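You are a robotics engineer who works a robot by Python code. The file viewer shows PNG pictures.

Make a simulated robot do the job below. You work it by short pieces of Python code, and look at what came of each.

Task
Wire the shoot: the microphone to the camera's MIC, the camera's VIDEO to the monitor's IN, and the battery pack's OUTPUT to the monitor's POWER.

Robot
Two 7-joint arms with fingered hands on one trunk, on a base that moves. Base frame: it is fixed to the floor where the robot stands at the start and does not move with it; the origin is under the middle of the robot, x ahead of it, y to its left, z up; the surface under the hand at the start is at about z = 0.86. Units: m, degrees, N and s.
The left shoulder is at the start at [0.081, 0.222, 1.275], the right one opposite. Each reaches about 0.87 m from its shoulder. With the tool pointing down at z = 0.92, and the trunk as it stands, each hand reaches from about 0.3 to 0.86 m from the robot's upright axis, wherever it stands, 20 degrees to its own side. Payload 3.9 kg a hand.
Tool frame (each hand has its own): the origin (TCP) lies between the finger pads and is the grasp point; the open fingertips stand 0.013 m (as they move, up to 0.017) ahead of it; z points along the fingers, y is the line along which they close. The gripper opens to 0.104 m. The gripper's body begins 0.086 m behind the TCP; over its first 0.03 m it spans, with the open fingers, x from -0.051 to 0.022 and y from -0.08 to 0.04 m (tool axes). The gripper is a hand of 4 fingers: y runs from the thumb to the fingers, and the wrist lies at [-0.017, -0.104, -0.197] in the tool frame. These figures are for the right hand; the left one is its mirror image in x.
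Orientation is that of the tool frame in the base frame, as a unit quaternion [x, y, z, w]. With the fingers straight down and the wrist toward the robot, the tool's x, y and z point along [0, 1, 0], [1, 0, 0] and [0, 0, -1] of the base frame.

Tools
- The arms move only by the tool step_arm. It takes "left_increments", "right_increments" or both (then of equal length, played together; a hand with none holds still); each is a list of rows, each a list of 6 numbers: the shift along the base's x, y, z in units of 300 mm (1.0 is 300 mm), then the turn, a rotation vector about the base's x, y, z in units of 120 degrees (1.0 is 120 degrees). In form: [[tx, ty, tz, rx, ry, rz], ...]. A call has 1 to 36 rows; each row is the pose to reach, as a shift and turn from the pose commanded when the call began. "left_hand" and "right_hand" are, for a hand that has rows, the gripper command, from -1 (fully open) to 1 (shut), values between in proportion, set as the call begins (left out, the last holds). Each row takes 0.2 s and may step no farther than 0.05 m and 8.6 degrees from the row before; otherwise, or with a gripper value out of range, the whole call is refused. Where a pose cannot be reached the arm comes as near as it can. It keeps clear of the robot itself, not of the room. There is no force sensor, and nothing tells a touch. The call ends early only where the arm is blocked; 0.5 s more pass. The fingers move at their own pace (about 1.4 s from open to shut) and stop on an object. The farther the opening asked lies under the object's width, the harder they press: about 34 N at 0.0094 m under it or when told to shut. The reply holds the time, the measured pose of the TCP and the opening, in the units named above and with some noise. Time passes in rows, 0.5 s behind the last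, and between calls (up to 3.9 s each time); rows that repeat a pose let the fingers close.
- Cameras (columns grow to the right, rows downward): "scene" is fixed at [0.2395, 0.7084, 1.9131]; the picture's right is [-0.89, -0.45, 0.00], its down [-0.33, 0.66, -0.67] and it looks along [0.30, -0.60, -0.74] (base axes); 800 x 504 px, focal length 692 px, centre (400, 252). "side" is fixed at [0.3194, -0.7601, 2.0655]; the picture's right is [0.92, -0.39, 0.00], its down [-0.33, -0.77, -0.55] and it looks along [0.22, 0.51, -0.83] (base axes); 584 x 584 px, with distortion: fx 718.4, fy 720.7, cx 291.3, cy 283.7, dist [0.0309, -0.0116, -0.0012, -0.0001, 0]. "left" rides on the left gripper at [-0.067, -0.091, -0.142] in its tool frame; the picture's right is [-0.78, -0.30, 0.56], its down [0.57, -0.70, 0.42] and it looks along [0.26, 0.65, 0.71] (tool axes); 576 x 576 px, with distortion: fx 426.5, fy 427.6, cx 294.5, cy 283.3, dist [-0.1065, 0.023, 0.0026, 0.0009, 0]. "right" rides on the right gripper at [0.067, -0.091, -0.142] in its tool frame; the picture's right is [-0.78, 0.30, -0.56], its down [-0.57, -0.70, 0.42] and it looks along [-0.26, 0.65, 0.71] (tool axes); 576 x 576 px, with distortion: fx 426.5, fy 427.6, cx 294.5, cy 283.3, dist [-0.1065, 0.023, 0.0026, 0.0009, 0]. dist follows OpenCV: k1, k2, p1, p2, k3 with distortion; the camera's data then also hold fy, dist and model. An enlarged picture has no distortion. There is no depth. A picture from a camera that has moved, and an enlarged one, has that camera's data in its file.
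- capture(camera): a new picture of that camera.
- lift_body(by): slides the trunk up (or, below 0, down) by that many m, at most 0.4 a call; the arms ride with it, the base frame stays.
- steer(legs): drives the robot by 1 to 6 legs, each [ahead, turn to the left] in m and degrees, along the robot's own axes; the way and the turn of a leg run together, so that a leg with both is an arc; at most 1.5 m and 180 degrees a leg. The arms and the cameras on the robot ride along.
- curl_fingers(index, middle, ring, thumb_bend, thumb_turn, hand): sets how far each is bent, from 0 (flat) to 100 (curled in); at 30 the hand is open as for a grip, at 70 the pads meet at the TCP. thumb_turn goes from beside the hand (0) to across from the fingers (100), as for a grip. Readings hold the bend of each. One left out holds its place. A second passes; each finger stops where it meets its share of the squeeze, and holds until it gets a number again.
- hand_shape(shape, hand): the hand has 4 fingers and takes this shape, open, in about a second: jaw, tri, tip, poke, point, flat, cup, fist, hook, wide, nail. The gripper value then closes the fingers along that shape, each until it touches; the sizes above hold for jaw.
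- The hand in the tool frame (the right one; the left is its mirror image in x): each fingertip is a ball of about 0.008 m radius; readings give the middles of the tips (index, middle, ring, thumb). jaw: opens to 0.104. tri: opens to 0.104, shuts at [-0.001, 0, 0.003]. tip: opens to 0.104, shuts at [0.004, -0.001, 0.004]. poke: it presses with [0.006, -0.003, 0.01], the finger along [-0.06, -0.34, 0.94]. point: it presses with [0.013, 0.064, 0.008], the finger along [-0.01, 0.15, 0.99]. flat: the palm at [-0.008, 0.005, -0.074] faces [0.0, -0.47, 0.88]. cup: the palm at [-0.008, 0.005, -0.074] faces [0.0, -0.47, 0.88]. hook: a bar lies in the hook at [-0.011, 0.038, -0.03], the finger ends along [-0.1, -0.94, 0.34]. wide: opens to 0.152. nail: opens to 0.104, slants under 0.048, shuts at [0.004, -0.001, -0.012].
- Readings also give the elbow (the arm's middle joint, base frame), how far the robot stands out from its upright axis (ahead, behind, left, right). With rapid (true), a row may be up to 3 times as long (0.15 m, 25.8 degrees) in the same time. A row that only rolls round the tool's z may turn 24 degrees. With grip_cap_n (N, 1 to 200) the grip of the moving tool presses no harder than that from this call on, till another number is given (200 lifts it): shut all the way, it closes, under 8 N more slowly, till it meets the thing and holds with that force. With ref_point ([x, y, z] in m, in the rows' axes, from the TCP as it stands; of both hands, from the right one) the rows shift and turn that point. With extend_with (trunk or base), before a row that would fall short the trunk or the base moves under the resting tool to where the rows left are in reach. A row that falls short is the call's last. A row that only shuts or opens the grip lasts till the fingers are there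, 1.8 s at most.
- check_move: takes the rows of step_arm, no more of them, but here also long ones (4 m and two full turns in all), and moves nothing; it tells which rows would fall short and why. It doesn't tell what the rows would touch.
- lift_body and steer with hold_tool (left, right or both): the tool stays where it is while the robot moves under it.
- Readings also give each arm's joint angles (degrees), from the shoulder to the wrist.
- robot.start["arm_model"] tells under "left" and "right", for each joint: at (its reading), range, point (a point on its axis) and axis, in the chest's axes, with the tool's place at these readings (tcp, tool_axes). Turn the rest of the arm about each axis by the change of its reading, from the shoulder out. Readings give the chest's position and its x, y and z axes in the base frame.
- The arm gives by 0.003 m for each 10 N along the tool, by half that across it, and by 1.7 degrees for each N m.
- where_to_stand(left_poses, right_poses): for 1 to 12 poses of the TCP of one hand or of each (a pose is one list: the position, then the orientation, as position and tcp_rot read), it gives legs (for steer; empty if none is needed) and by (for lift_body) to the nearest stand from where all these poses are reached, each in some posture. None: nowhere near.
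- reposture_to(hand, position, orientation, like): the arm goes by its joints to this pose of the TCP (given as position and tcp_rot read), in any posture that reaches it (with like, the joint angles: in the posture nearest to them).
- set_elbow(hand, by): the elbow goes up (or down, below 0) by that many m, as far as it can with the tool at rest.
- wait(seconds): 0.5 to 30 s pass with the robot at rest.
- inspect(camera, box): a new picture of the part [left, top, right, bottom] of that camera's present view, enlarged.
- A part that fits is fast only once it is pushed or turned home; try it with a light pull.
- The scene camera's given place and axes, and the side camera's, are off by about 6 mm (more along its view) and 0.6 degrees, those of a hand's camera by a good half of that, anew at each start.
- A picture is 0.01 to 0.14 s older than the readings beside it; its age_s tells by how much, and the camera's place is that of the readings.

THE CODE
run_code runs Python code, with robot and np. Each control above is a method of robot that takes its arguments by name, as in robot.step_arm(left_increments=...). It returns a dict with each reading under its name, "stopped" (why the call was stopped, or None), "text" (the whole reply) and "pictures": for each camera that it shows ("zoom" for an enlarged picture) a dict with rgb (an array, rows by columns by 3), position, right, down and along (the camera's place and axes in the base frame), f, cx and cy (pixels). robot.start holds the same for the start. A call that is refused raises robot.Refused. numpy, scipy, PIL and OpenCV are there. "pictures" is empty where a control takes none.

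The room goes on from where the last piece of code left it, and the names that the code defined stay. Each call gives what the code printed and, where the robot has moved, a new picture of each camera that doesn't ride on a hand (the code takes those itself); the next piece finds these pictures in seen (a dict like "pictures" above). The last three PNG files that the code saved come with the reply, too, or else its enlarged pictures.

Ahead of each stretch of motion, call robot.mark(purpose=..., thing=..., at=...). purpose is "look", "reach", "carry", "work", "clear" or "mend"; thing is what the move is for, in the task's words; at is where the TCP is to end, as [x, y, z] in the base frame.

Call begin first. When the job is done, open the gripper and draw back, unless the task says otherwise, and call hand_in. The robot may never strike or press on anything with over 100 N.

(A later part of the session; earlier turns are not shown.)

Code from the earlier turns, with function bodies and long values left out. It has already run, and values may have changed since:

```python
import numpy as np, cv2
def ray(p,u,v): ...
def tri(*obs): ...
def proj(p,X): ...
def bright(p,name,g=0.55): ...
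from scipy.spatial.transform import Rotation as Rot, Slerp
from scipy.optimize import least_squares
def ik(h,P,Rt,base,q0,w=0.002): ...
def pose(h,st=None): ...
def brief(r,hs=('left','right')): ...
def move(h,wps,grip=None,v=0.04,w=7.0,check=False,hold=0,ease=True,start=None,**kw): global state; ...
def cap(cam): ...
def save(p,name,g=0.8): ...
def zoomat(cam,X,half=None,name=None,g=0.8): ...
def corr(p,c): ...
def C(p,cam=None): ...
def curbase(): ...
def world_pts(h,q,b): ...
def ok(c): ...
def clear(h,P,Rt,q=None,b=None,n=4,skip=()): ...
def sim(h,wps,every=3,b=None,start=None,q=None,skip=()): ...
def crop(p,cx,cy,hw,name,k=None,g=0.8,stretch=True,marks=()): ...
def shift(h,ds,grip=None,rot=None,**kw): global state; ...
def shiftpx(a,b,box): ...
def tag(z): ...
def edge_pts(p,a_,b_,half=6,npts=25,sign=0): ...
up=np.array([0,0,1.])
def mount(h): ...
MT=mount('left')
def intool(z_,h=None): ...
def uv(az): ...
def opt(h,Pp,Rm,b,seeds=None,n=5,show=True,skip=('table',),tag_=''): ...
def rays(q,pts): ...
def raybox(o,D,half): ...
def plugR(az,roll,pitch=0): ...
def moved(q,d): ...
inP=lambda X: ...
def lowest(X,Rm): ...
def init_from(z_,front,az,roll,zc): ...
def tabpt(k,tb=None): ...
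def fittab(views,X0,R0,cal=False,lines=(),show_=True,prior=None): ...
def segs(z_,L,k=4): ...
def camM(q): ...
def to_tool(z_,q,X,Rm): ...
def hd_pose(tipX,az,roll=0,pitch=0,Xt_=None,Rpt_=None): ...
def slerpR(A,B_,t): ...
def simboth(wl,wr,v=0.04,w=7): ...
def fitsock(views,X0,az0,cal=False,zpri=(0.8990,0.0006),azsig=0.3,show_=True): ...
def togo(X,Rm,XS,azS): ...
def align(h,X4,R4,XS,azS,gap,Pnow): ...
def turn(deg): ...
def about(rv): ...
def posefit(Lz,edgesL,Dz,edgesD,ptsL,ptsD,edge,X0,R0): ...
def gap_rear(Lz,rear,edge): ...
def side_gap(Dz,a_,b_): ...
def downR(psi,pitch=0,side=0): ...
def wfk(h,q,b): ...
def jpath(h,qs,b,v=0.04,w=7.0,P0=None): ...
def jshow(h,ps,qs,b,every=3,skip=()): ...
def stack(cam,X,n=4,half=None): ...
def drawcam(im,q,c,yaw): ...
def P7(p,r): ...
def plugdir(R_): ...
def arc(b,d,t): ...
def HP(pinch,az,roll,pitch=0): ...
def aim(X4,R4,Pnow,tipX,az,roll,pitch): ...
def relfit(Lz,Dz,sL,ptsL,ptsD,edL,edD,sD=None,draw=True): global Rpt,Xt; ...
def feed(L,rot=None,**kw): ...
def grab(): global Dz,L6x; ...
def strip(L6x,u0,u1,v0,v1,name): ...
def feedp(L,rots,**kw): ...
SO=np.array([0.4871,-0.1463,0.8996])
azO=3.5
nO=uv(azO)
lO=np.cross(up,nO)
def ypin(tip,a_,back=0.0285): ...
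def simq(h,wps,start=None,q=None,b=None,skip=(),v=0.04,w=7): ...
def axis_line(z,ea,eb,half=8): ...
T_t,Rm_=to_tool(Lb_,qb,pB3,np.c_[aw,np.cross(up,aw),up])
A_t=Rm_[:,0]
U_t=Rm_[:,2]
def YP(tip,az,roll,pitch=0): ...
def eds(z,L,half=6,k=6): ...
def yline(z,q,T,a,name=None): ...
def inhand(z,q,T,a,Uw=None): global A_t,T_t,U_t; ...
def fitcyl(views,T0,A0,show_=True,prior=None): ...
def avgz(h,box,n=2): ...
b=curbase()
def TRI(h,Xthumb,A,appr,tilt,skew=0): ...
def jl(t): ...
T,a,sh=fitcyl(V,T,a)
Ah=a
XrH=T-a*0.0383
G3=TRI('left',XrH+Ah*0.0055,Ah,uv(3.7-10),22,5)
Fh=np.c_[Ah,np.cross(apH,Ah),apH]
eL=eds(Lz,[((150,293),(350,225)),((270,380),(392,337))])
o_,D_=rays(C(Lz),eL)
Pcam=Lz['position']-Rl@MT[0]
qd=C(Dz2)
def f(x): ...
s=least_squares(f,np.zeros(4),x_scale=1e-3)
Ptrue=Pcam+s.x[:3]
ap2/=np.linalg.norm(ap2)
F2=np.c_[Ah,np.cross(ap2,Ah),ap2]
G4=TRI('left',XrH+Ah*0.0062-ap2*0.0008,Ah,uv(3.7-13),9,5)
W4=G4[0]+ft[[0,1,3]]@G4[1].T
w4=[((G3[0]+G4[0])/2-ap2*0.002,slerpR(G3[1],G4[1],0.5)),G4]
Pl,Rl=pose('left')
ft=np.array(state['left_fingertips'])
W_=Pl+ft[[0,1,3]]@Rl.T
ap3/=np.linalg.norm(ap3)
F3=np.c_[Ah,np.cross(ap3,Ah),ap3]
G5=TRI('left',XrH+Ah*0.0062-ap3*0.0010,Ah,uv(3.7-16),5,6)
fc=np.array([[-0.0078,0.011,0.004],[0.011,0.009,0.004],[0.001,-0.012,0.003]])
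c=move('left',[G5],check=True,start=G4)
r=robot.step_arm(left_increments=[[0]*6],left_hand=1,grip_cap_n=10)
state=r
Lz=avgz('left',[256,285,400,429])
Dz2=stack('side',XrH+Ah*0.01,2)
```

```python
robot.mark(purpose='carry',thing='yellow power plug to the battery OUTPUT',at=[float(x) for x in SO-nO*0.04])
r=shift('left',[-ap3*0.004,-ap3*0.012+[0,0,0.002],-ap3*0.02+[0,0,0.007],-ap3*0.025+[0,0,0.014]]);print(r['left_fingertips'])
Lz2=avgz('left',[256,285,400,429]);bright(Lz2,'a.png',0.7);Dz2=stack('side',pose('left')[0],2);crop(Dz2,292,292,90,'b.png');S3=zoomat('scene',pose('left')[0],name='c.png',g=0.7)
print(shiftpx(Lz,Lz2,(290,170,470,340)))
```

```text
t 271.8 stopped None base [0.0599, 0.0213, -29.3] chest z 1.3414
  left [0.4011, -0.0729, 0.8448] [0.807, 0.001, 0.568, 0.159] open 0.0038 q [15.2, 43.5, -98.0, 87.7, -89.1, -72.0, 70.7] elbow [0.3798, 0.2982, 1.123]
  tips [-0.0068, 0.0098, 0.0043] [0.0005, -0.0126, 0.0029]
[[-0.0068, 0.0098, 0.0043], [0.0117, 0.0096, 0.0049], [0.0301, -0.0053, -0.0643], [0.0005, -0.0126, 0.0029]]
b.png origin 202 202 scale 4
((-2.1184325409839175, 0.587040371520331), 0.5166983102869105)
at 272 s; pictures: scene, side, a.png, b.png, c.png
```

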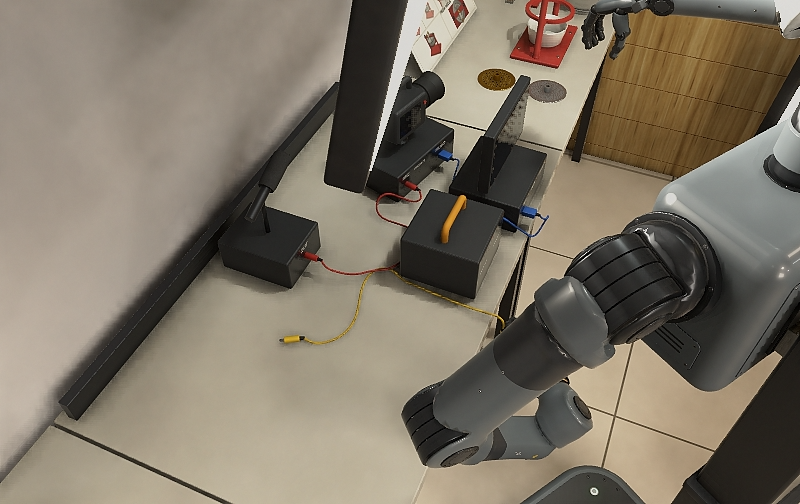

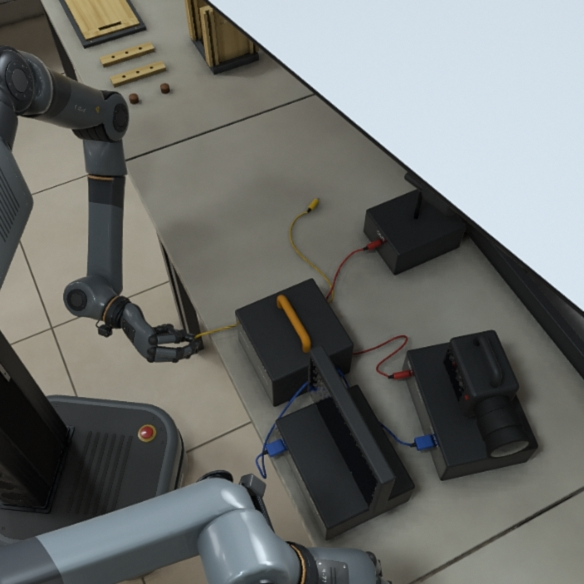

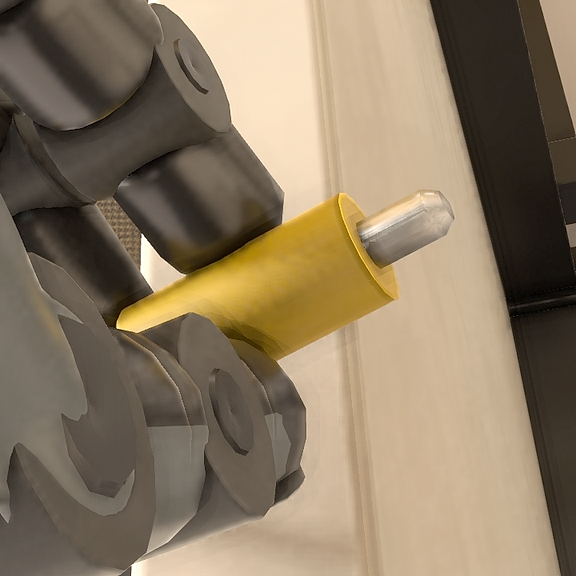

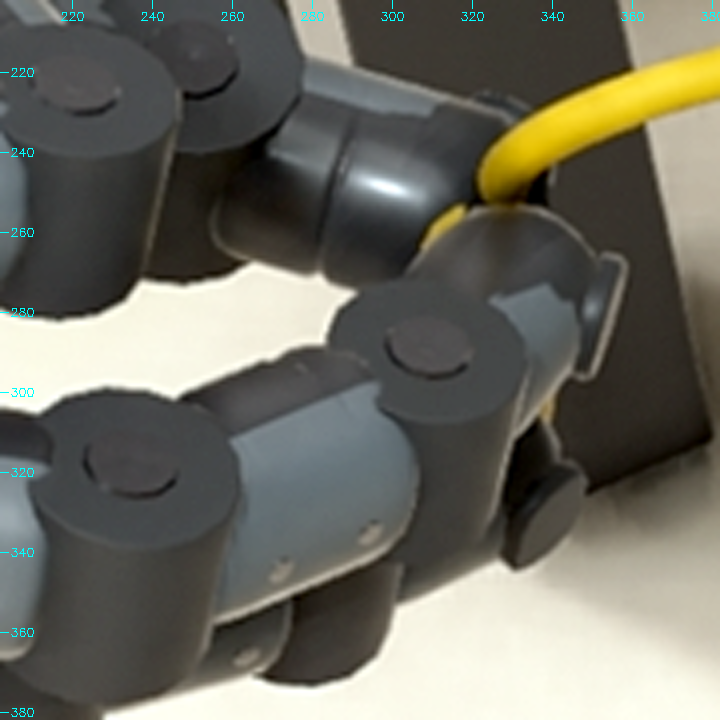

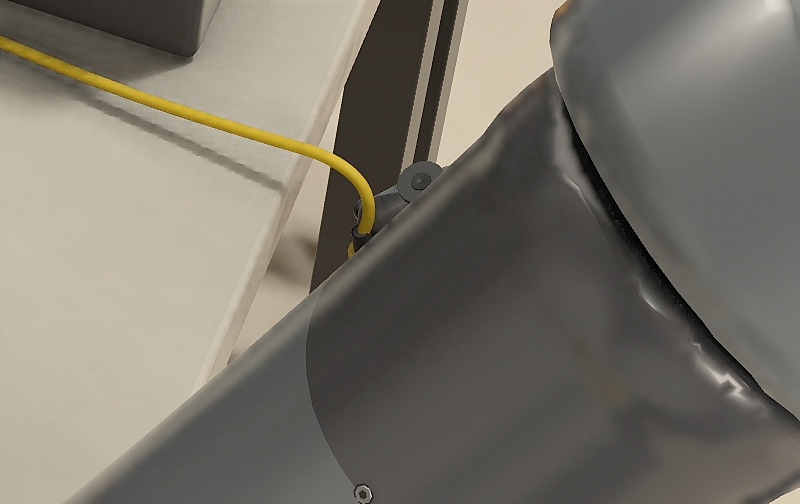

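```python
import inspect as _i
import linecache
ks=sorted([k for k in linecache.cache if k.startswith('code')],key=lambda s:int(s[4:]) if s[4:].isdigit() else 0)
Lz2=avgz('left',[256,285,400,429],3);bright(Lz2,'a.png',0.7)
Dz2=stack('side',pose('left')[0],3);crop(Dz2,292,292,120,'b.png')
S3=stack('scene',pose('left')[0],3);bright(S3,'c.png',0.7)
print(Ah,XrH,T,G5[0],pose('left'))
```

```text
b.png origin 172 172 scale 3
[-0.2552 -0.0996 -0.9617] [ 0.432  -0.0777  0.8288] [ 0.4222 -0.0815  0.792 ] [ 0.4262 -0.0777  0.8243] (array([ 0.4011, -0.0729,  0.8448]), array([[ 0.3542, -0.1792,  0.9178],
       [ 0.1824, -0.9494, -0.2557],
       [ 0.9172,  0.258 , -0.3036]]))
at 272 s; pictures: a.png, b.png, c.png
```

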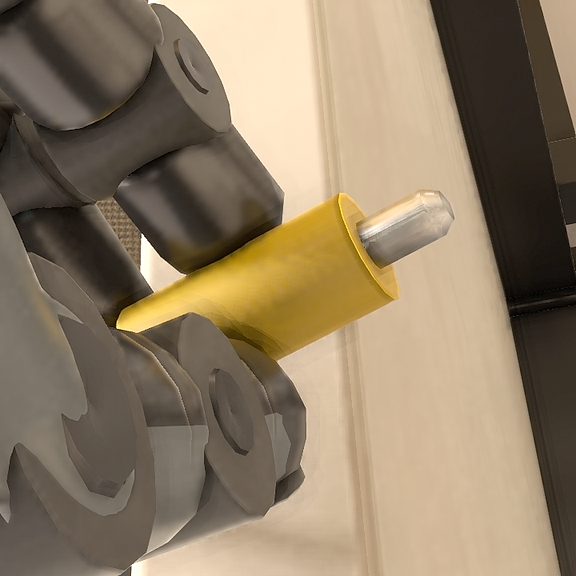

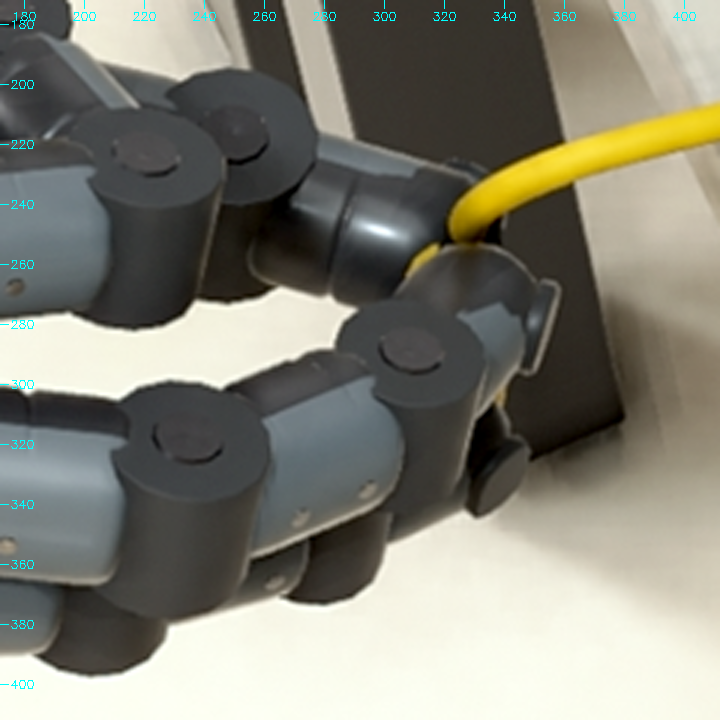

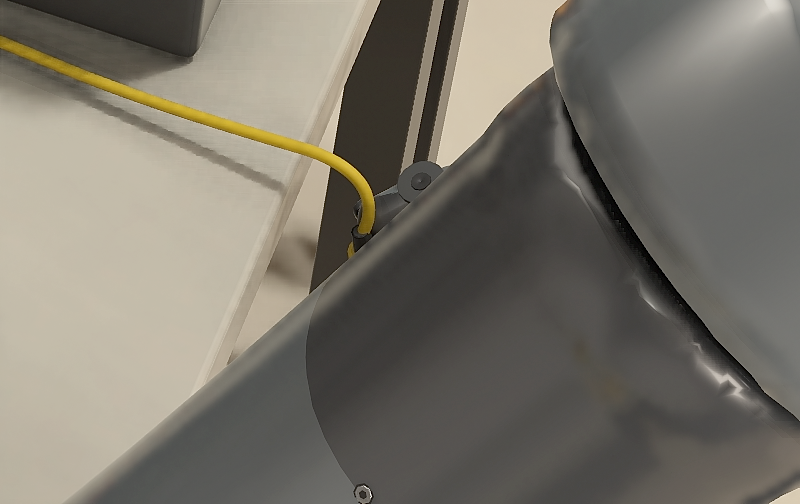

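```python
Pl,Rl=pose('left');ft=np.array(state['left_fingertips'])
q=C(Lz2);eL=eds(Lz2,[((215,265),(330,200)),((290,353),(390,302))]);o_,D_=rays(q,eL)
Pcam=Lz2['position']-Rl@MT[0]
T0n=G5[1].T@(T-G5[0]);A0n=G5[1].T@Ah;print('nominal in tool',T0n,A0n)
T_,a_,sh=fitcyl([(q,eL,0.5e-4,(449,207),2,1e-5)],Pl+Rl@T0n,Rl@A0n,prior=lambda T,a:np.r_[(T-(Pcam+Rl@T0n))/0.0025,(a-Rl@A0n)/0.06])
inhand(Lz2,q,T_,a_);print(T_t,A_t,U_t)
yline(Lz2,q,T_,a_,'a.png')
crop(Lz2,400,240,80,'b.png')
print(((ft[[0,1,3]]-T_t)@np.c_[A_t,np.cross(U_t,A_t),U_t]*1e3).round(1))
```

```text
nominal in tool [-0.0317 -0.0038  0.0073] [-0.9907 -0.1041  0.0872]
tip [ 0.3988 -0.0749  0.8131] az -155.1 pitch -72.4 rms 1.32 shifts [[-0.0, -0.0, -0.0]] radii [5.96]
in hand: skew 4.3 tilt 3.9 tips [[-24.3, 12.8, 1.9], [-30.0, -10.1, 1.9]]
[-0.0299 -0.0049  0.0073] [-0.9948 -0.0756  0.0684] [-0.0715  0.039  -0.9967]
b.png origin 320 160 scale 4
[[-24.3  12.8   1.9]
 [-42.7  11.3  -0.1]
 [-30.  -10.1   1.9]]
at 272 s; pictures: a.png, b.png
```

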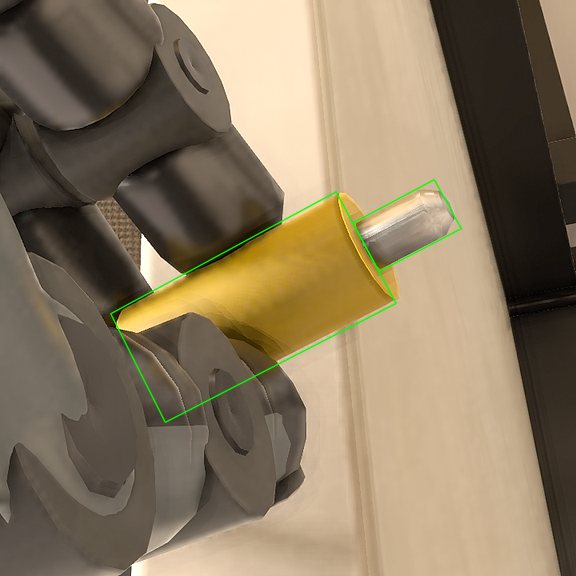

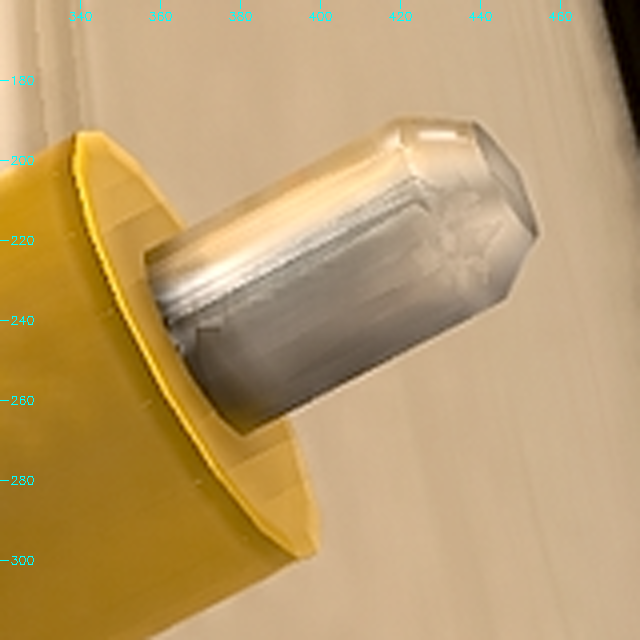

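```python
def rim_pts(z,L,half=4):
    return np.vstack([edge_pts(z,a_,b_,half=half,npts=2) for a_,b_ in L])
def fit1(z,eL,rim,tipuv,T0,A0,sT=0.0025,sA=0.06,R=0.0061):
    q=C(z);o_,D_=rays(q,eL);o2,D2=rays(q,np.array(rim,float));u_=np.cross(A0,up);u_/=np.linalg.norm(u_);v_=np.cross(A0,u_)
    def unp(x): a=A0+u_*x[3]+v_*x[4];return T0+x[:3],a/np.linalg.norm(a),R+x[5],0.0095+x[6]
    def f(x):
        T,a,r_,pl=unp(x);n_=np.cross(D_,a);n_/=np.linalg.norm(n_,axis=1)[:,None];F=T-a*pl
        X=o2+D2*(((F-o2)@a)/(D2@a))[:,None]
        th=np.linspace(0,2*np.pi,361);uu=np.cross(a,up);uu/=np.linalg.norm(uu);vv=np.cross(a,uu);cir=np.array([proj(q,F+r_*(np.cos(t)*uu+np.sin(t)*vv)) for t in th])
        dd=[]
        for p_ in np.array(rim,float):
            i=np.linalg.norm(cir-p_,axis=1).argmin();tg=cir[(i+1)%360]-cir[i-1 if i else 359];tg/=np.linalg.norm(tg);dd.append(np.cross(tg,p_-cir[i]))
        return np.r_[(np.abs(n_@(o_-T))-r_)/0.7e-4,np.array(dd)/1.0,(proj(q,T)-tipuv)/1.5,x[:3]/sT,x[3:5]/sA,x[5]/1.2e-4,x[6]/3e-4]
    xs=np.r_[[1e-3]*3,.03,.03,1e-4,1e-4];s=least_squares(lambda y:f(y*xs),np.zeros(7),jac='3-point',diff_step=None,loss='soft_l1',f_scale=2.5);T,a,r_,pl=unp(s.x*xs)
    print('rms %.2f r %.2f pin %.2f'%(np.sqrt(np.mean(s.fun**2)),r_*1e3,pl*1e3));return T,a
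rimY=[(339,200),(342,215),(349,238),(357,257),(369,277),(383,293),(352,202),(363,215),(394,268),(399,286)]
T_,a_=fit1(Lz2,eL,rimY,(446,205),Pcam+Rl@T0n,Rl@A0n);inhand(Lz2,q,T_,a_);print(T_t,A_t,U_t)
b=curbase()
for ro in(-30,-40,-50,-55):
    Pp=YP(SO+nO*0.0095,azO,ro);opt('left',*Pp,b,seeds=[np.array([62,47,-106,122,35,-58,-101.])],n=0,skip=(),tag_=str(ro));print('     ',np.round(Pp[0],3),clear('left',*Pp,None,None,5))
```

```text
rms 1.12 r 6.03 pin 9.23
in hand: skew 4.8 tilt 3.4 tips [[-24.0, 11.7, 3.6], [-29.5, -11.2, 3.6]]
[-0.0295 -0.004   0.0088] [-0.9947 -0.083   0.0598] [-0.0634  0.0416 -0.9971]
-30 [  78   42 -107  115   75  -66 -139] m 28 elb [0.53 0.13 1.32] [(0.026, 'knuck', 'bat'), (0.028, 'heel', 'bat')]
      [ 0.466 -0.143  0.905] [(0.002, 'thumb', 'bat'), (0.013, 'idxpip', 'bat'), (0.026, 'knuck', 'bat'), (0.028, 'heel', 'bat'), (0.042, 'palm', 'bat')]
-40 [  73   49 -107  121   62  -58 -136] m 23 elb [0.53 0.18 1.31] [(0.024, 'heel', 'bat'), (0.035, 'knuck', 'bat')]
      [ 0.466 -0.142  0.904] [(0.002, 'thumb', 'bat'), (0.015, 'idxpip', 'bat'), (0.024, 'heel', 'bat'), (0.035, 'knuck', 'bat'), (0.036, 'idxpip', 'table')]
-50 [  65   55 -105  124   47  -52 -134] m 20 elb [0.52 0.22 1.29] [(0.021, 'heel', 'bat'), (0.043, 'knuck', 'bat')]
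      [ 0.466 -0.141  0.903] [(0.002, 'thumb', 'bat'), (0.016, 'idxpip', 'bat'), (0.021, 'heel', 'bat'), (0.026, 'idxpip', 'table'), (0.039, 'ringpip', 'table')]
-55 [  62   58 -106  124   39  -47 -132] m 19 elb [0.52 0.24 1.29] [(0.022, 'heel', 'bat'), (0.046, 'knuck', 'bat')]
      [ 0.466 -0.141  0.903] [(0.002, 'thumb', 'bat'), (0.016, 'idxpip', 'bat'), (0.021, 'idxpip', 'table'), (0.022, 'heel', 'bat'), (0.035, 'ringpip', 'table')]
at 272 s; pictures: none, as the robot has not moved
```

```python
S0=cap('scene');save(S0,'a.png');D0=cap('side');save(D0,'b.png')
ql=np.array(state['left_joint angles']);Pl,Rl=pose('left');b=curbase()
for RO in(-45,-50):
  for off in(0.05,0.065):
    pre=YP(SO-nO*off,azO,RO)
    qe,e=ik('left',*pre,b,[62,47,-106,122,35,-58,-101]);print(RO,off,np.round(pre[0],3),np.round(qe),e,np.round(world_pts('left',qe,b)[3],2),'cam',np.round(pre[0]+pre[1]@MT[0],3))
RO=-48;pre=YP(SO-nO*0.06,azO,RO);qe,e=ik('left',*pre,b,[62,47,-106,122,35,-58,-101])
def jl(t): return wfk('left',ql+(qe-ql)*t,b)
for t in(0.15,0.3,0.5,0.7,0.85): p_,r_=jl(t);print(t,np.round(p_,3),'A',np.round(r_@A_t,2),'z',np.round(r_[:,2],2),clear('left',p_,r_,ql+(qe-ql)*t,b,2))
```

```text
-45 0.05 [ 0.407 -0.145  0.904] [  70.   47. -110.  127.   48.  -58. -124.] 2.0950507988860423e-05 [0.53 0.18 1.29] cam [ 0.47  -0.106  1.069]
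-45 0.065 [ 0.392 -0.146  0.904] [  69.   46. -110.  128.   46.  -59. -121.] 1.7933254156978906e-05 [0.53 0.17 1.29] cam [ 0.455 -0.107  1.069]
-50 0.05 [ 0.407 -0.145  0.903] [  68.   50. -112.  128.   39.  -53. -121.] 1.5368197578677973e-05 [0.53 0.19 1.29] cam [ 0.469 -0.091  1.064]
-50 0.065 [ 0.392 -0.146  0.903] [  67.   48. -112.  129.   38.  -55. -118.] 1.2216355128035743e-05 [0.53 0.19 1.29] cam [ 0.454 -0.092  1.064]
0.15 [ 0.455 -0.088  0.86 ] A [-0.12  0.22 -0.97] z [ 0.97 -0.12 -0.21] [(0.012, 'thumb', 'table'), (0.019, 'idxpip', 'table')]
0.3 [ 0.489 -0.105  0.874] A [ 0.01  0.57 -0.82] z [ 0.98 -0.12 -0.14] [(-0.015, 'idxpip', 'table'), (0.022, 'thumb', 'table')]
0.5 [ 0.505 -0.13   0.887] A [ 0.25  0.86 -0.45] z [ 0.94 -0.29 -0.17] [(-0.018, 'idxpip', 'table'), (0.005, 'thumb', 'bat')]
0.7 [ 0.486 -0.152  0.893] A [ 0.62  0.78 -0.08] z [ 0.75 -0.55 -0.35] [(-0.004, 'idxpip', 'table'), (0.006, 'thumb', 'bat')]
0.85 [ 0.449 -0.157  0.896] A [0.87 0.48 0.04] z [ 0.48 -0.69 -0.54] [(0.013, 'idxpip', 'table'), (0.032, 'thumb', 'bat')]
at 272 s; pictures: a.png, b.png
```

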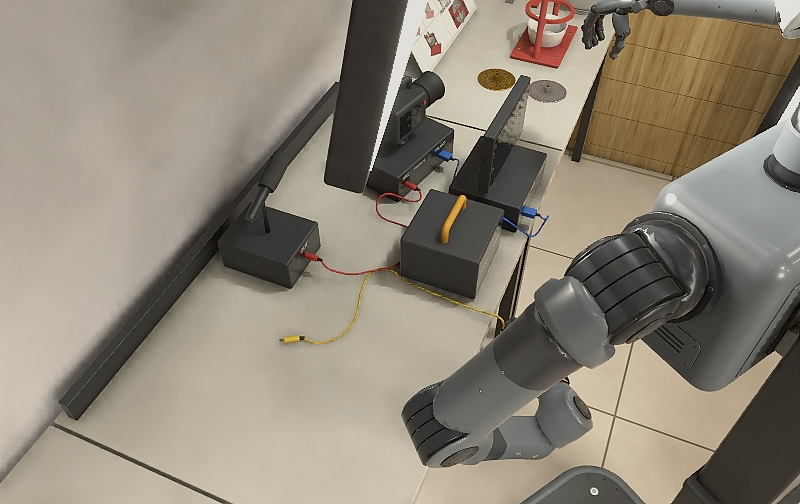

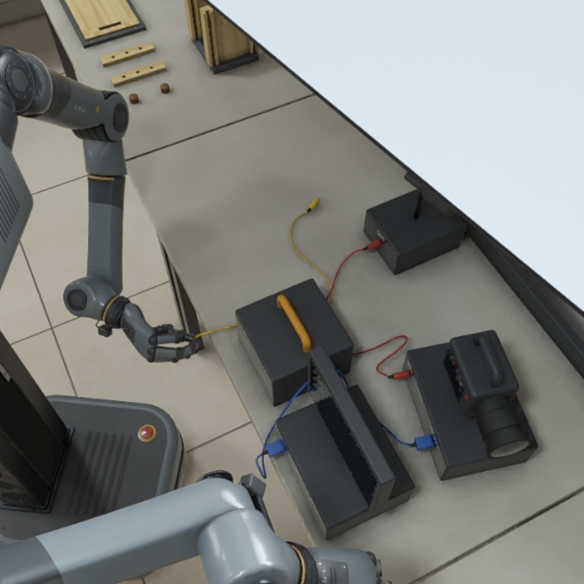

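```python
RO=-47;pre=YP(SO-nO*0.055,azO,RO);qe,e=ik('left',*pre,b,[66,47,-110,127,42,-58,-118])
wp=[(np.array(p_),jl(t)[1]) for t,p_ in((0.15,[0.398,-0.080,0.872]),(0.4,[0.394,-0.098,0.895]),(0.65,[0.392,-0.118,0.905]),(0.85,[0.395,-0.136,0.906]))]+[pre]
sim('left',wp,every=2);simq('left',wp);c=move('left',wp,check=True,v=0.03,w=7)
```

```text
0 [ 15  44 -98  90 -87 -71  65] 0.0 elb [0.38 0.3  1.12] [(0.06, 'thumb', 'table'), (0.064, 'ringpip', 'table'), (0.074, 'idxpip', 'table')]
2 [ 14  43 -96  96 -79 -70  44] 0.0 elb [0.37 0.3  1.12] [(0.066, 'thumb', 'table'), (0.075, 'idxpip', 'table'), (0.075, 'ringpip', 'table')]
4 [ 14  43 -96 101 -71 -70  24] 0.0 elb [0.37 0.3  1.12] [(0.074, 'thumb', 'table'), (0.077, 'idxpip', 'table'), (0.082, 'ringpip', 'table')]
6 [ 15  43 -96 106 -61 -70   5] 0.0 elb [0.38 0.3  1.12] [(0.079, 'idxpip', 'table'), (0.082, 'thumb', 'table'), (0.086, 'ringpip', 'table')]
8 [ 17  41 -97 109 -51 -73 -13] 0.0 elb [0.38 0.28 1.11] [(0.08, 'idxpip', 'table'), (0.089, 'ringpip', 'table'), (0.09, 'thumb', 'table')]
10 [ 20  41 -98 113 -42 -74 -28] 0.0 elb [0.39 0.28 1.12] [(0.081, 'idxpip', 'table'), (0.093, 'ringpip', 'table'), (0.096, 'thumb', 'table')]
12 [  24   42 -100  118  -31  -75  -43] 0.0 elb [0.41 0.27 1.13] [(0.081, 'idxpip', 'table'), (0.097, 'ringpip', 'table'), (0.101, 'thumb', 'table')]
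14 [  29   42 -101  121  -20  -77  -56] 0.0 elb [0.43 0.26 1.14] [(0.079, 'idxpip', 'table'), (0.099, 'ringpip', 'table'), (0.105, 'thumb', 'table')]
16 [  35   44 -103  125   -9  -76  -68] 0.0 elb [0.45 0.25 1.16] [(0.074, 'idxpip', 'table'), (0.1, 'thumb', 'bat'), (0.101, 'ringpip', 'table')]
18 [  42   46 -103  127    3  -73  -81] 0.0 elb [0.47 0.24 1.18] [(0.068, 'idxpip', 'table'), (0.092, 'thumb', 'bat'), (0.101, 'ringpip', 'table')]
20 [  48   47 -104  129   16  -71  -94] 0.0 elb [0.49 0.22 1.21] [(0.061, 'idxpip', 'table'), (0.085, 'thumb', 'bat'), (0.097, 'knuck', 'table')]
22 [  55   49 -104  129   28  -65 -109] 0.0 elb [0.51 0.21 1.24] [(0.052, 'idxpip', 'table'), (0.076, 'thumb', 'bat'), (0.087, 'knuck', 'table')]
24 [  61   49 -104  128   41  -62 -123] 0.0 elb [0.52 0.2  1.26] [(0.044, 'idxpip', 'table'), (0.068, 'thumb', 'bat'), (0.074, 'idxpip', 'bat')]
25 [  62   49 -104  128   43  -61 -126] 0.0 elb [0.52 0.2  1.27] [(0.042, 'idxpip', 'table'), (0.067, 'thumb', 'bat'), (0.071, 'idxpip', 'bat')]
26 rows; end [  62   49 -104  128   43  -61 -126] elbow max z 1.27 margin 14 err 0.0000 [(0.042, 'idxpip', 'table'), (0.067, 'thumb', 'bat'), (0.096, 'hcam', 'bath'), (0.135, 'elbow', 'panel'), (0.175, 'thumb', 'mon')]
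26 rows: every row is in reach
left fingertips at the last pose, as now bent (base frame): [[0.41, -0.139, 0.893], [0.391, -0.144, 0.893], [0.367, -0.109, 0.953], [0.404, -0.156, 0.91]]
at 272 s; pictures: scene, side
```

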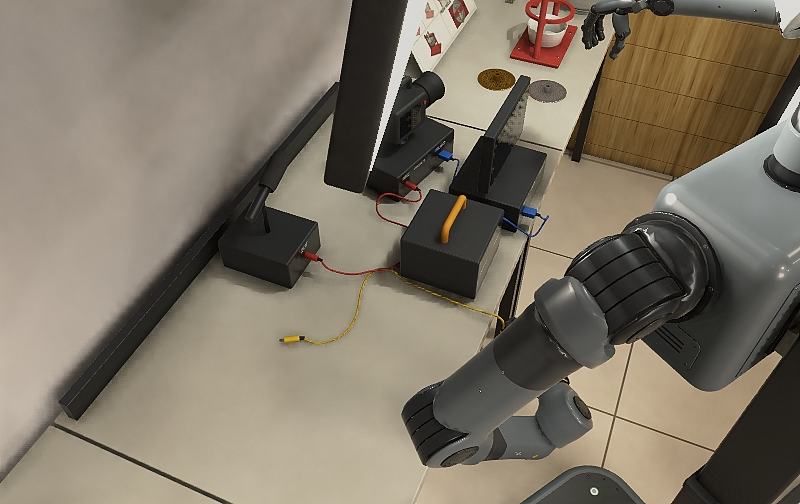

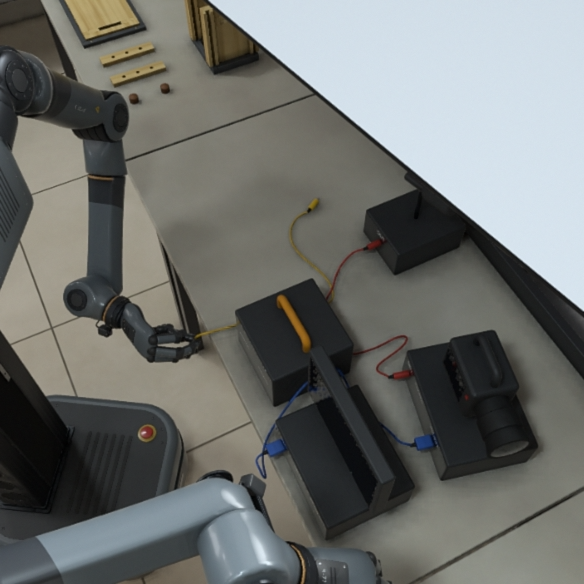

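```python
robot.mark(purpose='carry',thing='yellow power plug to the battery OUTPUT',at=[float(x) for x in pre[0]])
r=move('left',wp,v=0.03,w=7);print(r['left_fingertips'])
Lz3=avgz('left',[256,285,400,429],3);bright(Lz3,'a.png',0.7);Lf=cap('left');Lf['cam']='left';save(Lf,'b.png',0.6)
Dz=stack('side',SO-nO*0.03,4);bright(Dz,'c.png',0.6)
print(shiftpx(Lz2,Lz3,(290,170,470,340)))
```

```text
t 277.5 stopped None base [0.0599, 0.0213, -29.3] chest z 1.3413
  left [0.4027, -0.1438, 0.9035] [-0.079, 0.922, -0.379, 0.025] open 0.0 q [58.8, 49.5, -102.1, 128.0, 42.1, -63.0, -127.5] elbow [0.5166, 0.2063, 1.2572]
[[-0.0071, 0.0085, 0.0048], [0.0111, 0.0072, 0.0049], [0.0301, -0.0053, -0.0643], [0.0002, -0.0146, 0.0038]]
((10.251528477705492, 12.314937808832283), 0.07729952023353105)
at 277 s; pictures: scene, side, a.png, b.png, c.png
```

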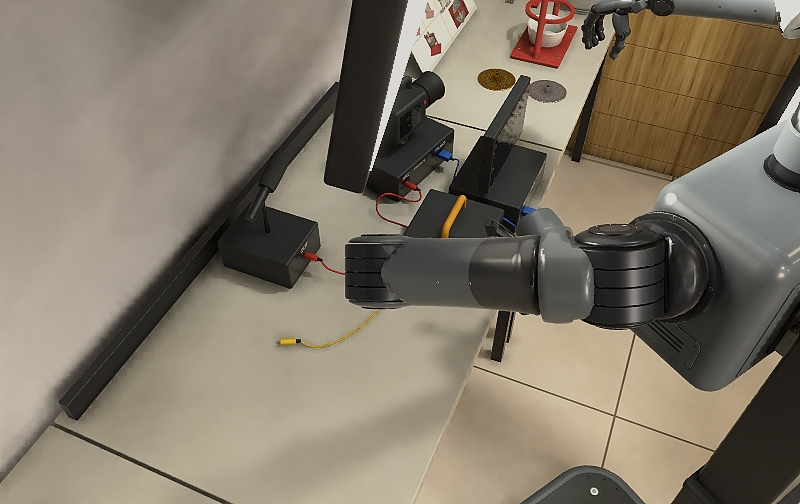

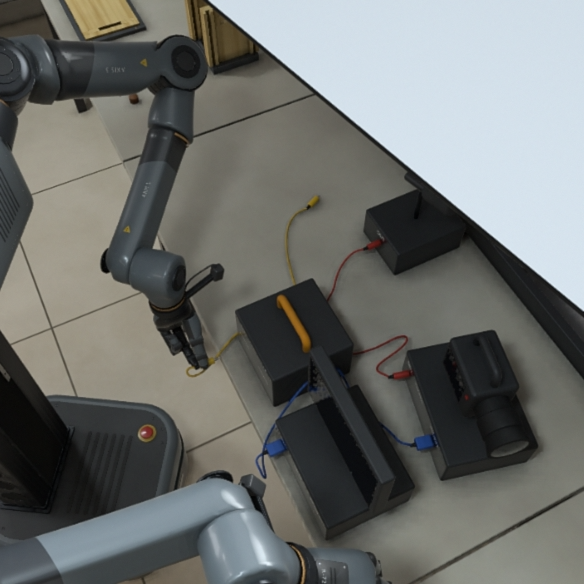

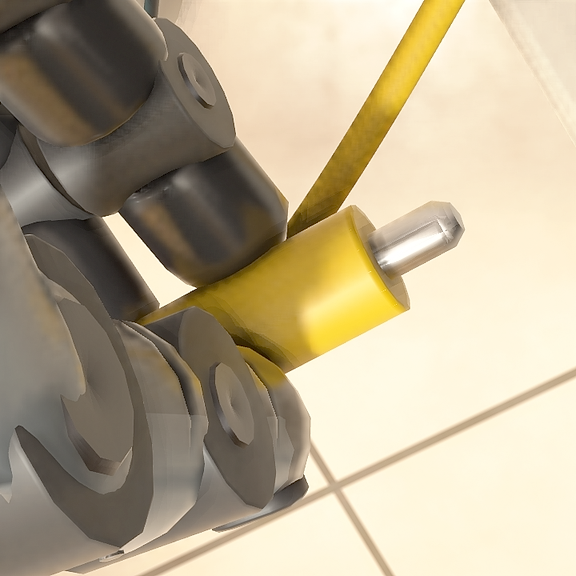

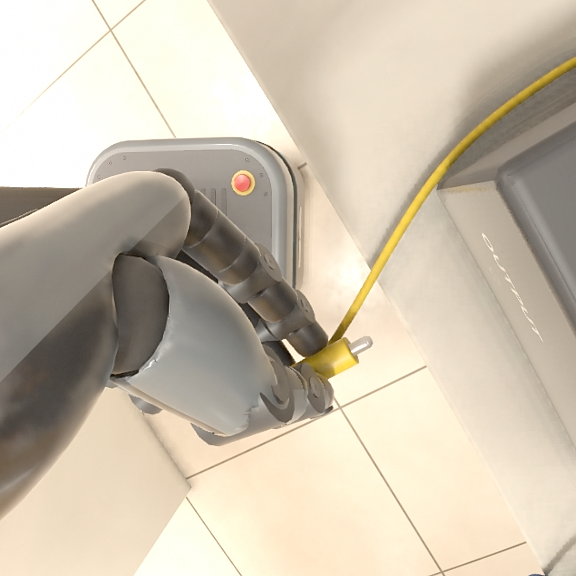

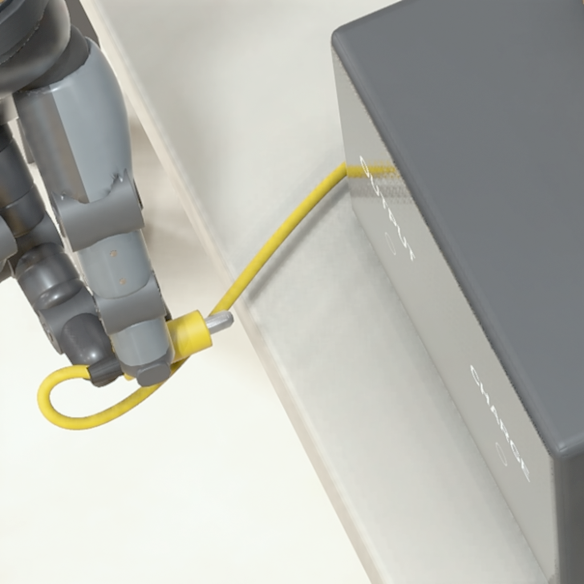

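```python
print(proj(C(Lf),SO),proj(C(Dz),SO))
Ls=stack('left',SO,4,half=48);crop(Ls,288,288,280,'a.png',k=1,g=1.0,marks=[proj(C(Ls),SO)+[25,0]]);print(proj(C(Ls),SO))
crop(Dz,195,335,60,'b.png');crop(Dz,390,240,45,'c.png',g=1.0)
```

```text
[495.1953 271.5846] [389.6509 244.6239]
a.png origin 8 8 scale 1
[312.8915 235.3899]
b.png origin 135 275 scale 6
c.png origin 345 195 scale 8
at 277 s; pictures: a.png, b.png, c.png
```

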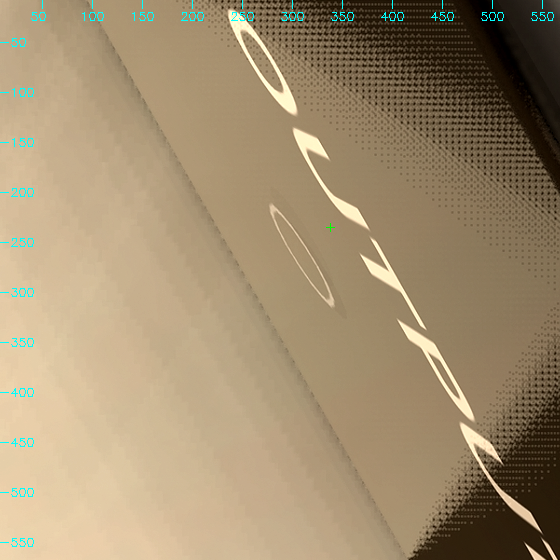

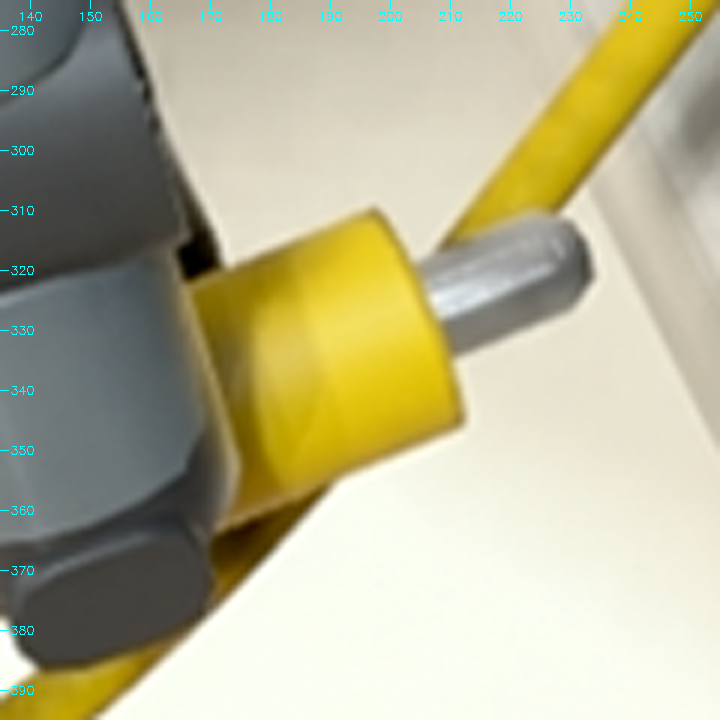

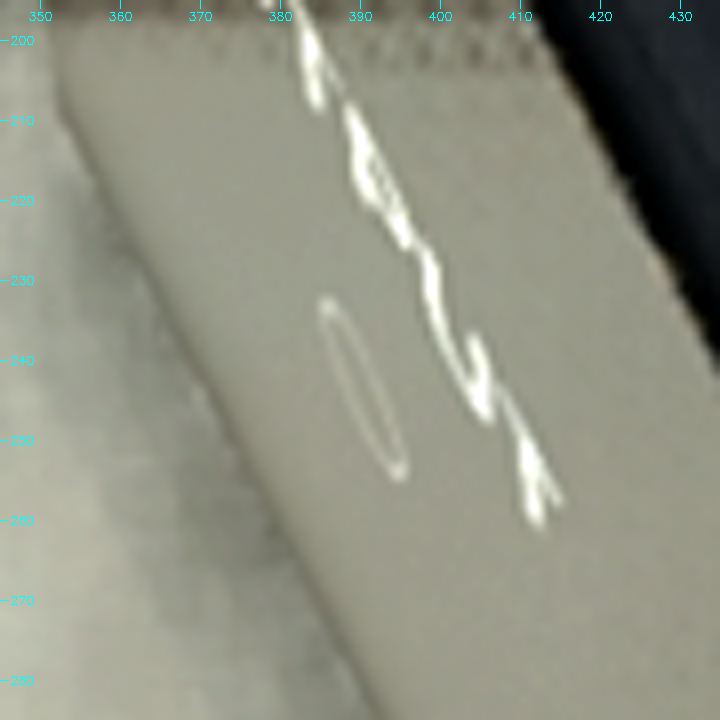

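```python
def anchor(q,uv_,X):
    o,d=ray(q,*uv_);v=X-o;return moved(q,v-d*(v@d))
qs=anchor(C(Dz),(390.4,243.6),SO);dl=anchor(C(Ls),(309.5,263),SO)['position']-C(Ls)['position'];print('side shift',(qs['position']-C(Dz)['position'])*1e3,'left shift',dl*1e3)
qL=dict(C(Lz3));Rfix=camM(C(Ls))@camM(qL).T;print('rot between zooms',np.degrees(Rot.from_matrix(Rfix).magnitude()),(Lz3['position']-Ls['position'])*1e3)
crop(Lz3,410,250,80,'a.png')
eL3=eds(Lz3,[((295,236),(345,209)),((300,367),(400,314))]);eD=eds(Dz,[((172,320),(194,311)),((176,361),(208,347.5))],half=4,k=6)
for nm,p_ in(('Ls',Ls),('Lz3',Lz3),('Lf',Lf)): print(nm,p_['position'],p_.get('pose',[None])[0])
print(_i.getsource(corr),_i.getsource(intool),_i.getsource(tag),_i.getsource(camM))
```

```text
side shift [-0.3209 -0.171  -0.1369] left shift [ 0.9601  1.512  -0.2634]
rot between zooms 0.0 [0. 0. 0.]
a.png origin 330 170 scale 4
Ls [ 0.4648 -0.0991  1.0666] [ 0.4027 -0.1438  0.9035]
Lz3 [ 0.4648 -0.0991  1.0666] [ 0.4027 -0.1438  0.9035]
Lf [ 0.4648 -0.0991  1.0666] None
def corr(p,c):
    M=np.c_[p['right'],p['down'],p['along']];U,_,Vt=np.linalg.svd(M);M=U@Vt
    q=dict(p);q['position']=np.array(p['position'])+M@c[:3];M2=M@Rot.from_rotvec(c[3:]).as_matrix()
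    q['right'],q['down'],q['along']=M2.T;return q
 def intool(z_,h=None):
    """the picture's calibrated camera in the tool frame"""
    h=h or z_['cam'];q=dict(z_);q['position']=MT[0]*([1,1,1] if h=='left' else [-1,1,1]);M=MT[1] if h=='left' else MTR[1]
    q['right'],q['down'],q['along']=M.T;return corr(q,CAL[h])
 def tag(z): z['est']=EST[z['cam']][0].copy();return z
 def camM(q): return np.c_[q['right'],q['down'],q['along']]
at 277 s; pictures: a.png
```

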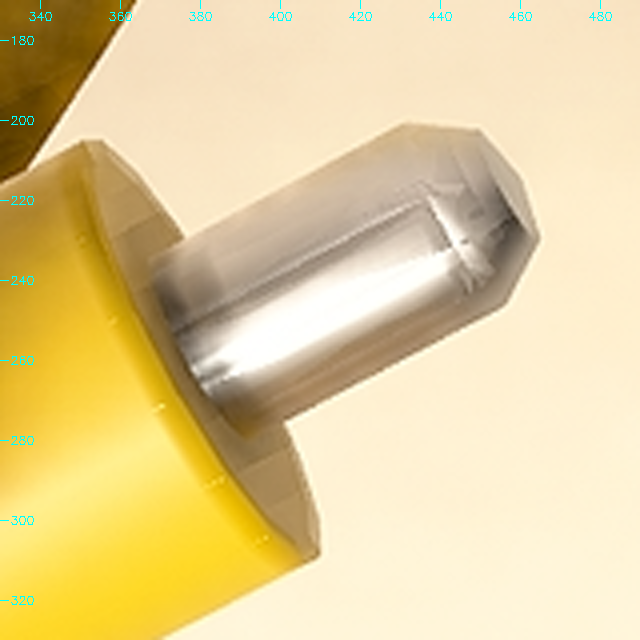

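```python
qL=moved(C(Lz3),dl);Pl,Rl=pose('left')
print('tri',tri((qL,457.3,215.7),(qs,232.4,316.6)))
V=[(qL,eL3,0.6e-4,(457.3,215.7),1.5,1e-5),(qs,eD,1.2e-4,(232.4,316.6),0.6,1e-5)]
Tn,an,sh=fitcyl(V,Pl+Rl@T_t,Rl@A_t)
FO=np.c_[nO,lO,up];print('tip from socket (n,l,z) mm',np.round((Tn-SO)@FO*1e3,2))
old=(T_t.copy(),A_t.copy(),U_t.copy());inhand(Lz3,qL,Tn,an);print(T_t,A_t,old[:2])
rim3=[(351,211),(354,227),(361,246),(373,268),(385,285),(398,303),(364,213),(375,228),(405,283),(409,299)]
T1,a1=fit1(Lz3,eL3,rim3,(457.3,215.7),Tn-dl,an);print('single view',np.round((T1+dl-SO)@FO*1e3,2),np.degrees(np.arctan2(a1[1],a1[0])),np.degrees(np.arcsin(a1[2])))
yline(Lz3,qL,Tn,an,'a.png');im=yline(Dz,qs,Tn,an);crop({'rgb':im},195,335,60,'b.png')
print('commanded',pre[0],'reading',Pl,'cam-implied',qL['position']-Rl@MT[0])
```

```text
tri (array([ 0.4341, -0.1495,  0.8967]), [0.0001, 0.0001])
tip [ 0.4341 -0.1494  0.8968] az 3.7 pitch -1.7 rms 1.31 shifts [[-0.0, 0.0, 0.0], [0.0, -0.0, -0.0]] radii [6.11 6.09]
tip from socket (n,l,z) mm [-53.09   0.15  -2.77]
in hand: skew 3.4 tilt 4.8 tips [[-23.3, 11.0, 5.2], [-29.3, -12.5, 5.2]]
[-0.0292 -0.0039  0.0117] [-0.9947 -0.0594  0.0834] (array([-0.0295, -0.004 ,  0.0088]), array([-0.9947, -0.083 ,  0.0598]))
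rms 1.17 r 6.12 pin 9.19
single view [-53.     0.07  -3.03] 3.562531733919577 -2.278727205507833
b.png origin 135 275 scale 6
commanded [ 0.4017 -0.1455  0.9035] reading [ 0.4027 -0.1438  0.9035] cam-implied [ 0.3999 -0.1476  0.901 ]
at 277 s; pictures: a.png, b.png
```

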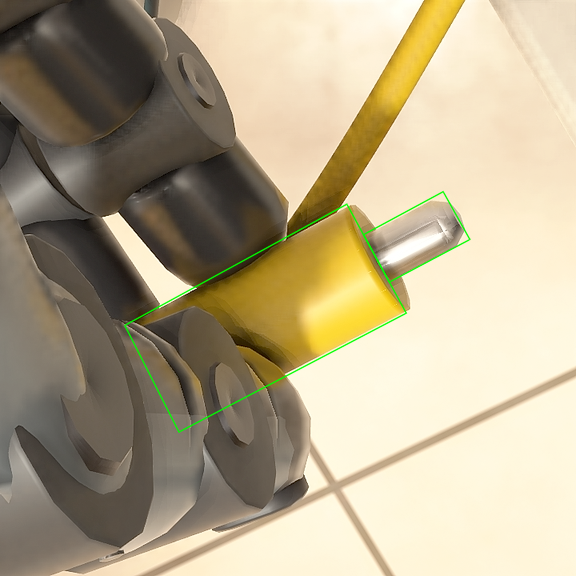

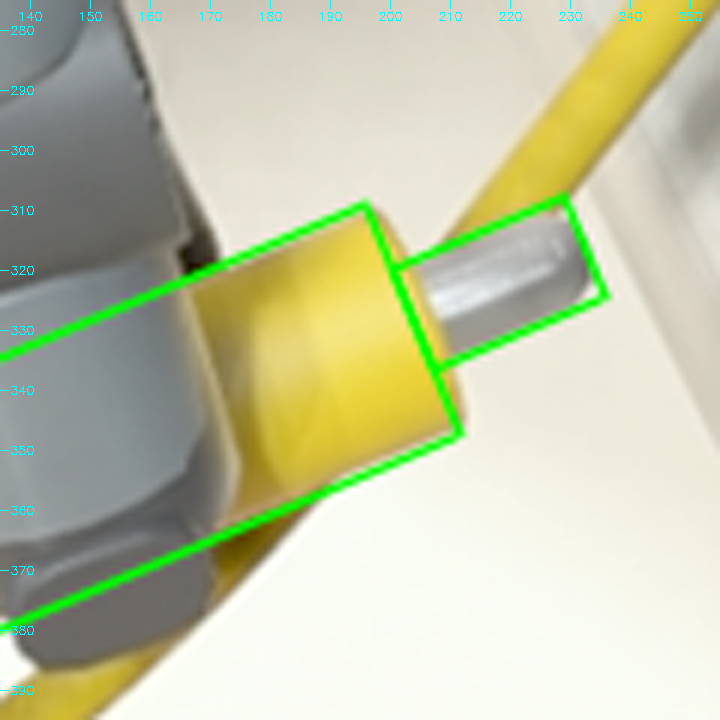

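```python
FI=FO.copy()
Lc0=stack('left',np.array([0.49,-0.11,0.965]),3,half=72);bright(Lc0,'c.png',0.6)
Pl,Rl=pose('left');dR=Rot.from_rotvec(np.radians(-1.7*lO-0.2*up)).as_matrix();lev=Rl@T_t
def tgt(n_,l_,z_,f=1.0):
    R_=slerpR(np.eye(3),dR,f);return (Pl+FO@np.array([n_,l_,z_])*1e-3+lev-R_@lev,R_@Rl)
w=[tgt(25,-0.15,2.6,1),tgt(49,-0.15,2.8,1)]
c=move('left',w,check=True,v=0.012);assert ok(c)
robot.mark(purpose='carry',thing='yellow power plug to the battery OUTPUT',at=[float(x) for x in w[-1][0]])
r=move('left',w,v=0.012);print(r['left_fingertips']);print('moved',(pose('left')[0]-Pl)@FO*1e3,'asked',(w[-1][0]-Pl)@FO*1e3)
Pl0,Rl0=Pl,Rl
Dz4=stack('side',SO-nO*0.03,5);Lf4=cap('left');Lf4['cam']='left';save(Lf4,'b.png',0.6);Lz4=avgz('left',[256,285,400,429],2)
crop(Dz4,370,250,50,'a.png',g=0.9);print(Dz4['cx'],Dz['cx'],Dz4['along'],Dz['along'])
```

```text
6 rows: every row is in reach
left fingertips at the last pose, as now bent (base frame): [[0.458, -0.138, 0.896], [0.44, -0.142, 0.896], [0.414, -0.106, 0.954], [0.453, -0.154, 0.912]]
t 279.1 stopped None base [0.0599, 0.0213, -29.3] chest z 1.3413
  left [0.4524, -0.1427, 0.9052] [-0.073, 0.922, -0.379, 0.037] open 0.0 q [61.2, 53.0, -101.2, 124.9, 46.4, -59.7, -133.9] elbow [0.5191, 0.2179, 1.2751]
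[[-0.0071, 0.0085, 0.0048], [0.0111, 0.0072, 0.0049], [0.0301, -0.0053, -0.0643], [0.0002, -0.0146, 0.0038]]
moved [49.6745 -1.9362  1.7   ] asked [48.8641 -0.0447  1.905 ]
a.png origin 320 200 scale 7
667.7 667.7 [ 0.2173  0.5063 -0.8345] [ 0.2173  0.5063 -0.8345]
at 279 s; pictures: scene, side, c.png, b.png, a.png
```

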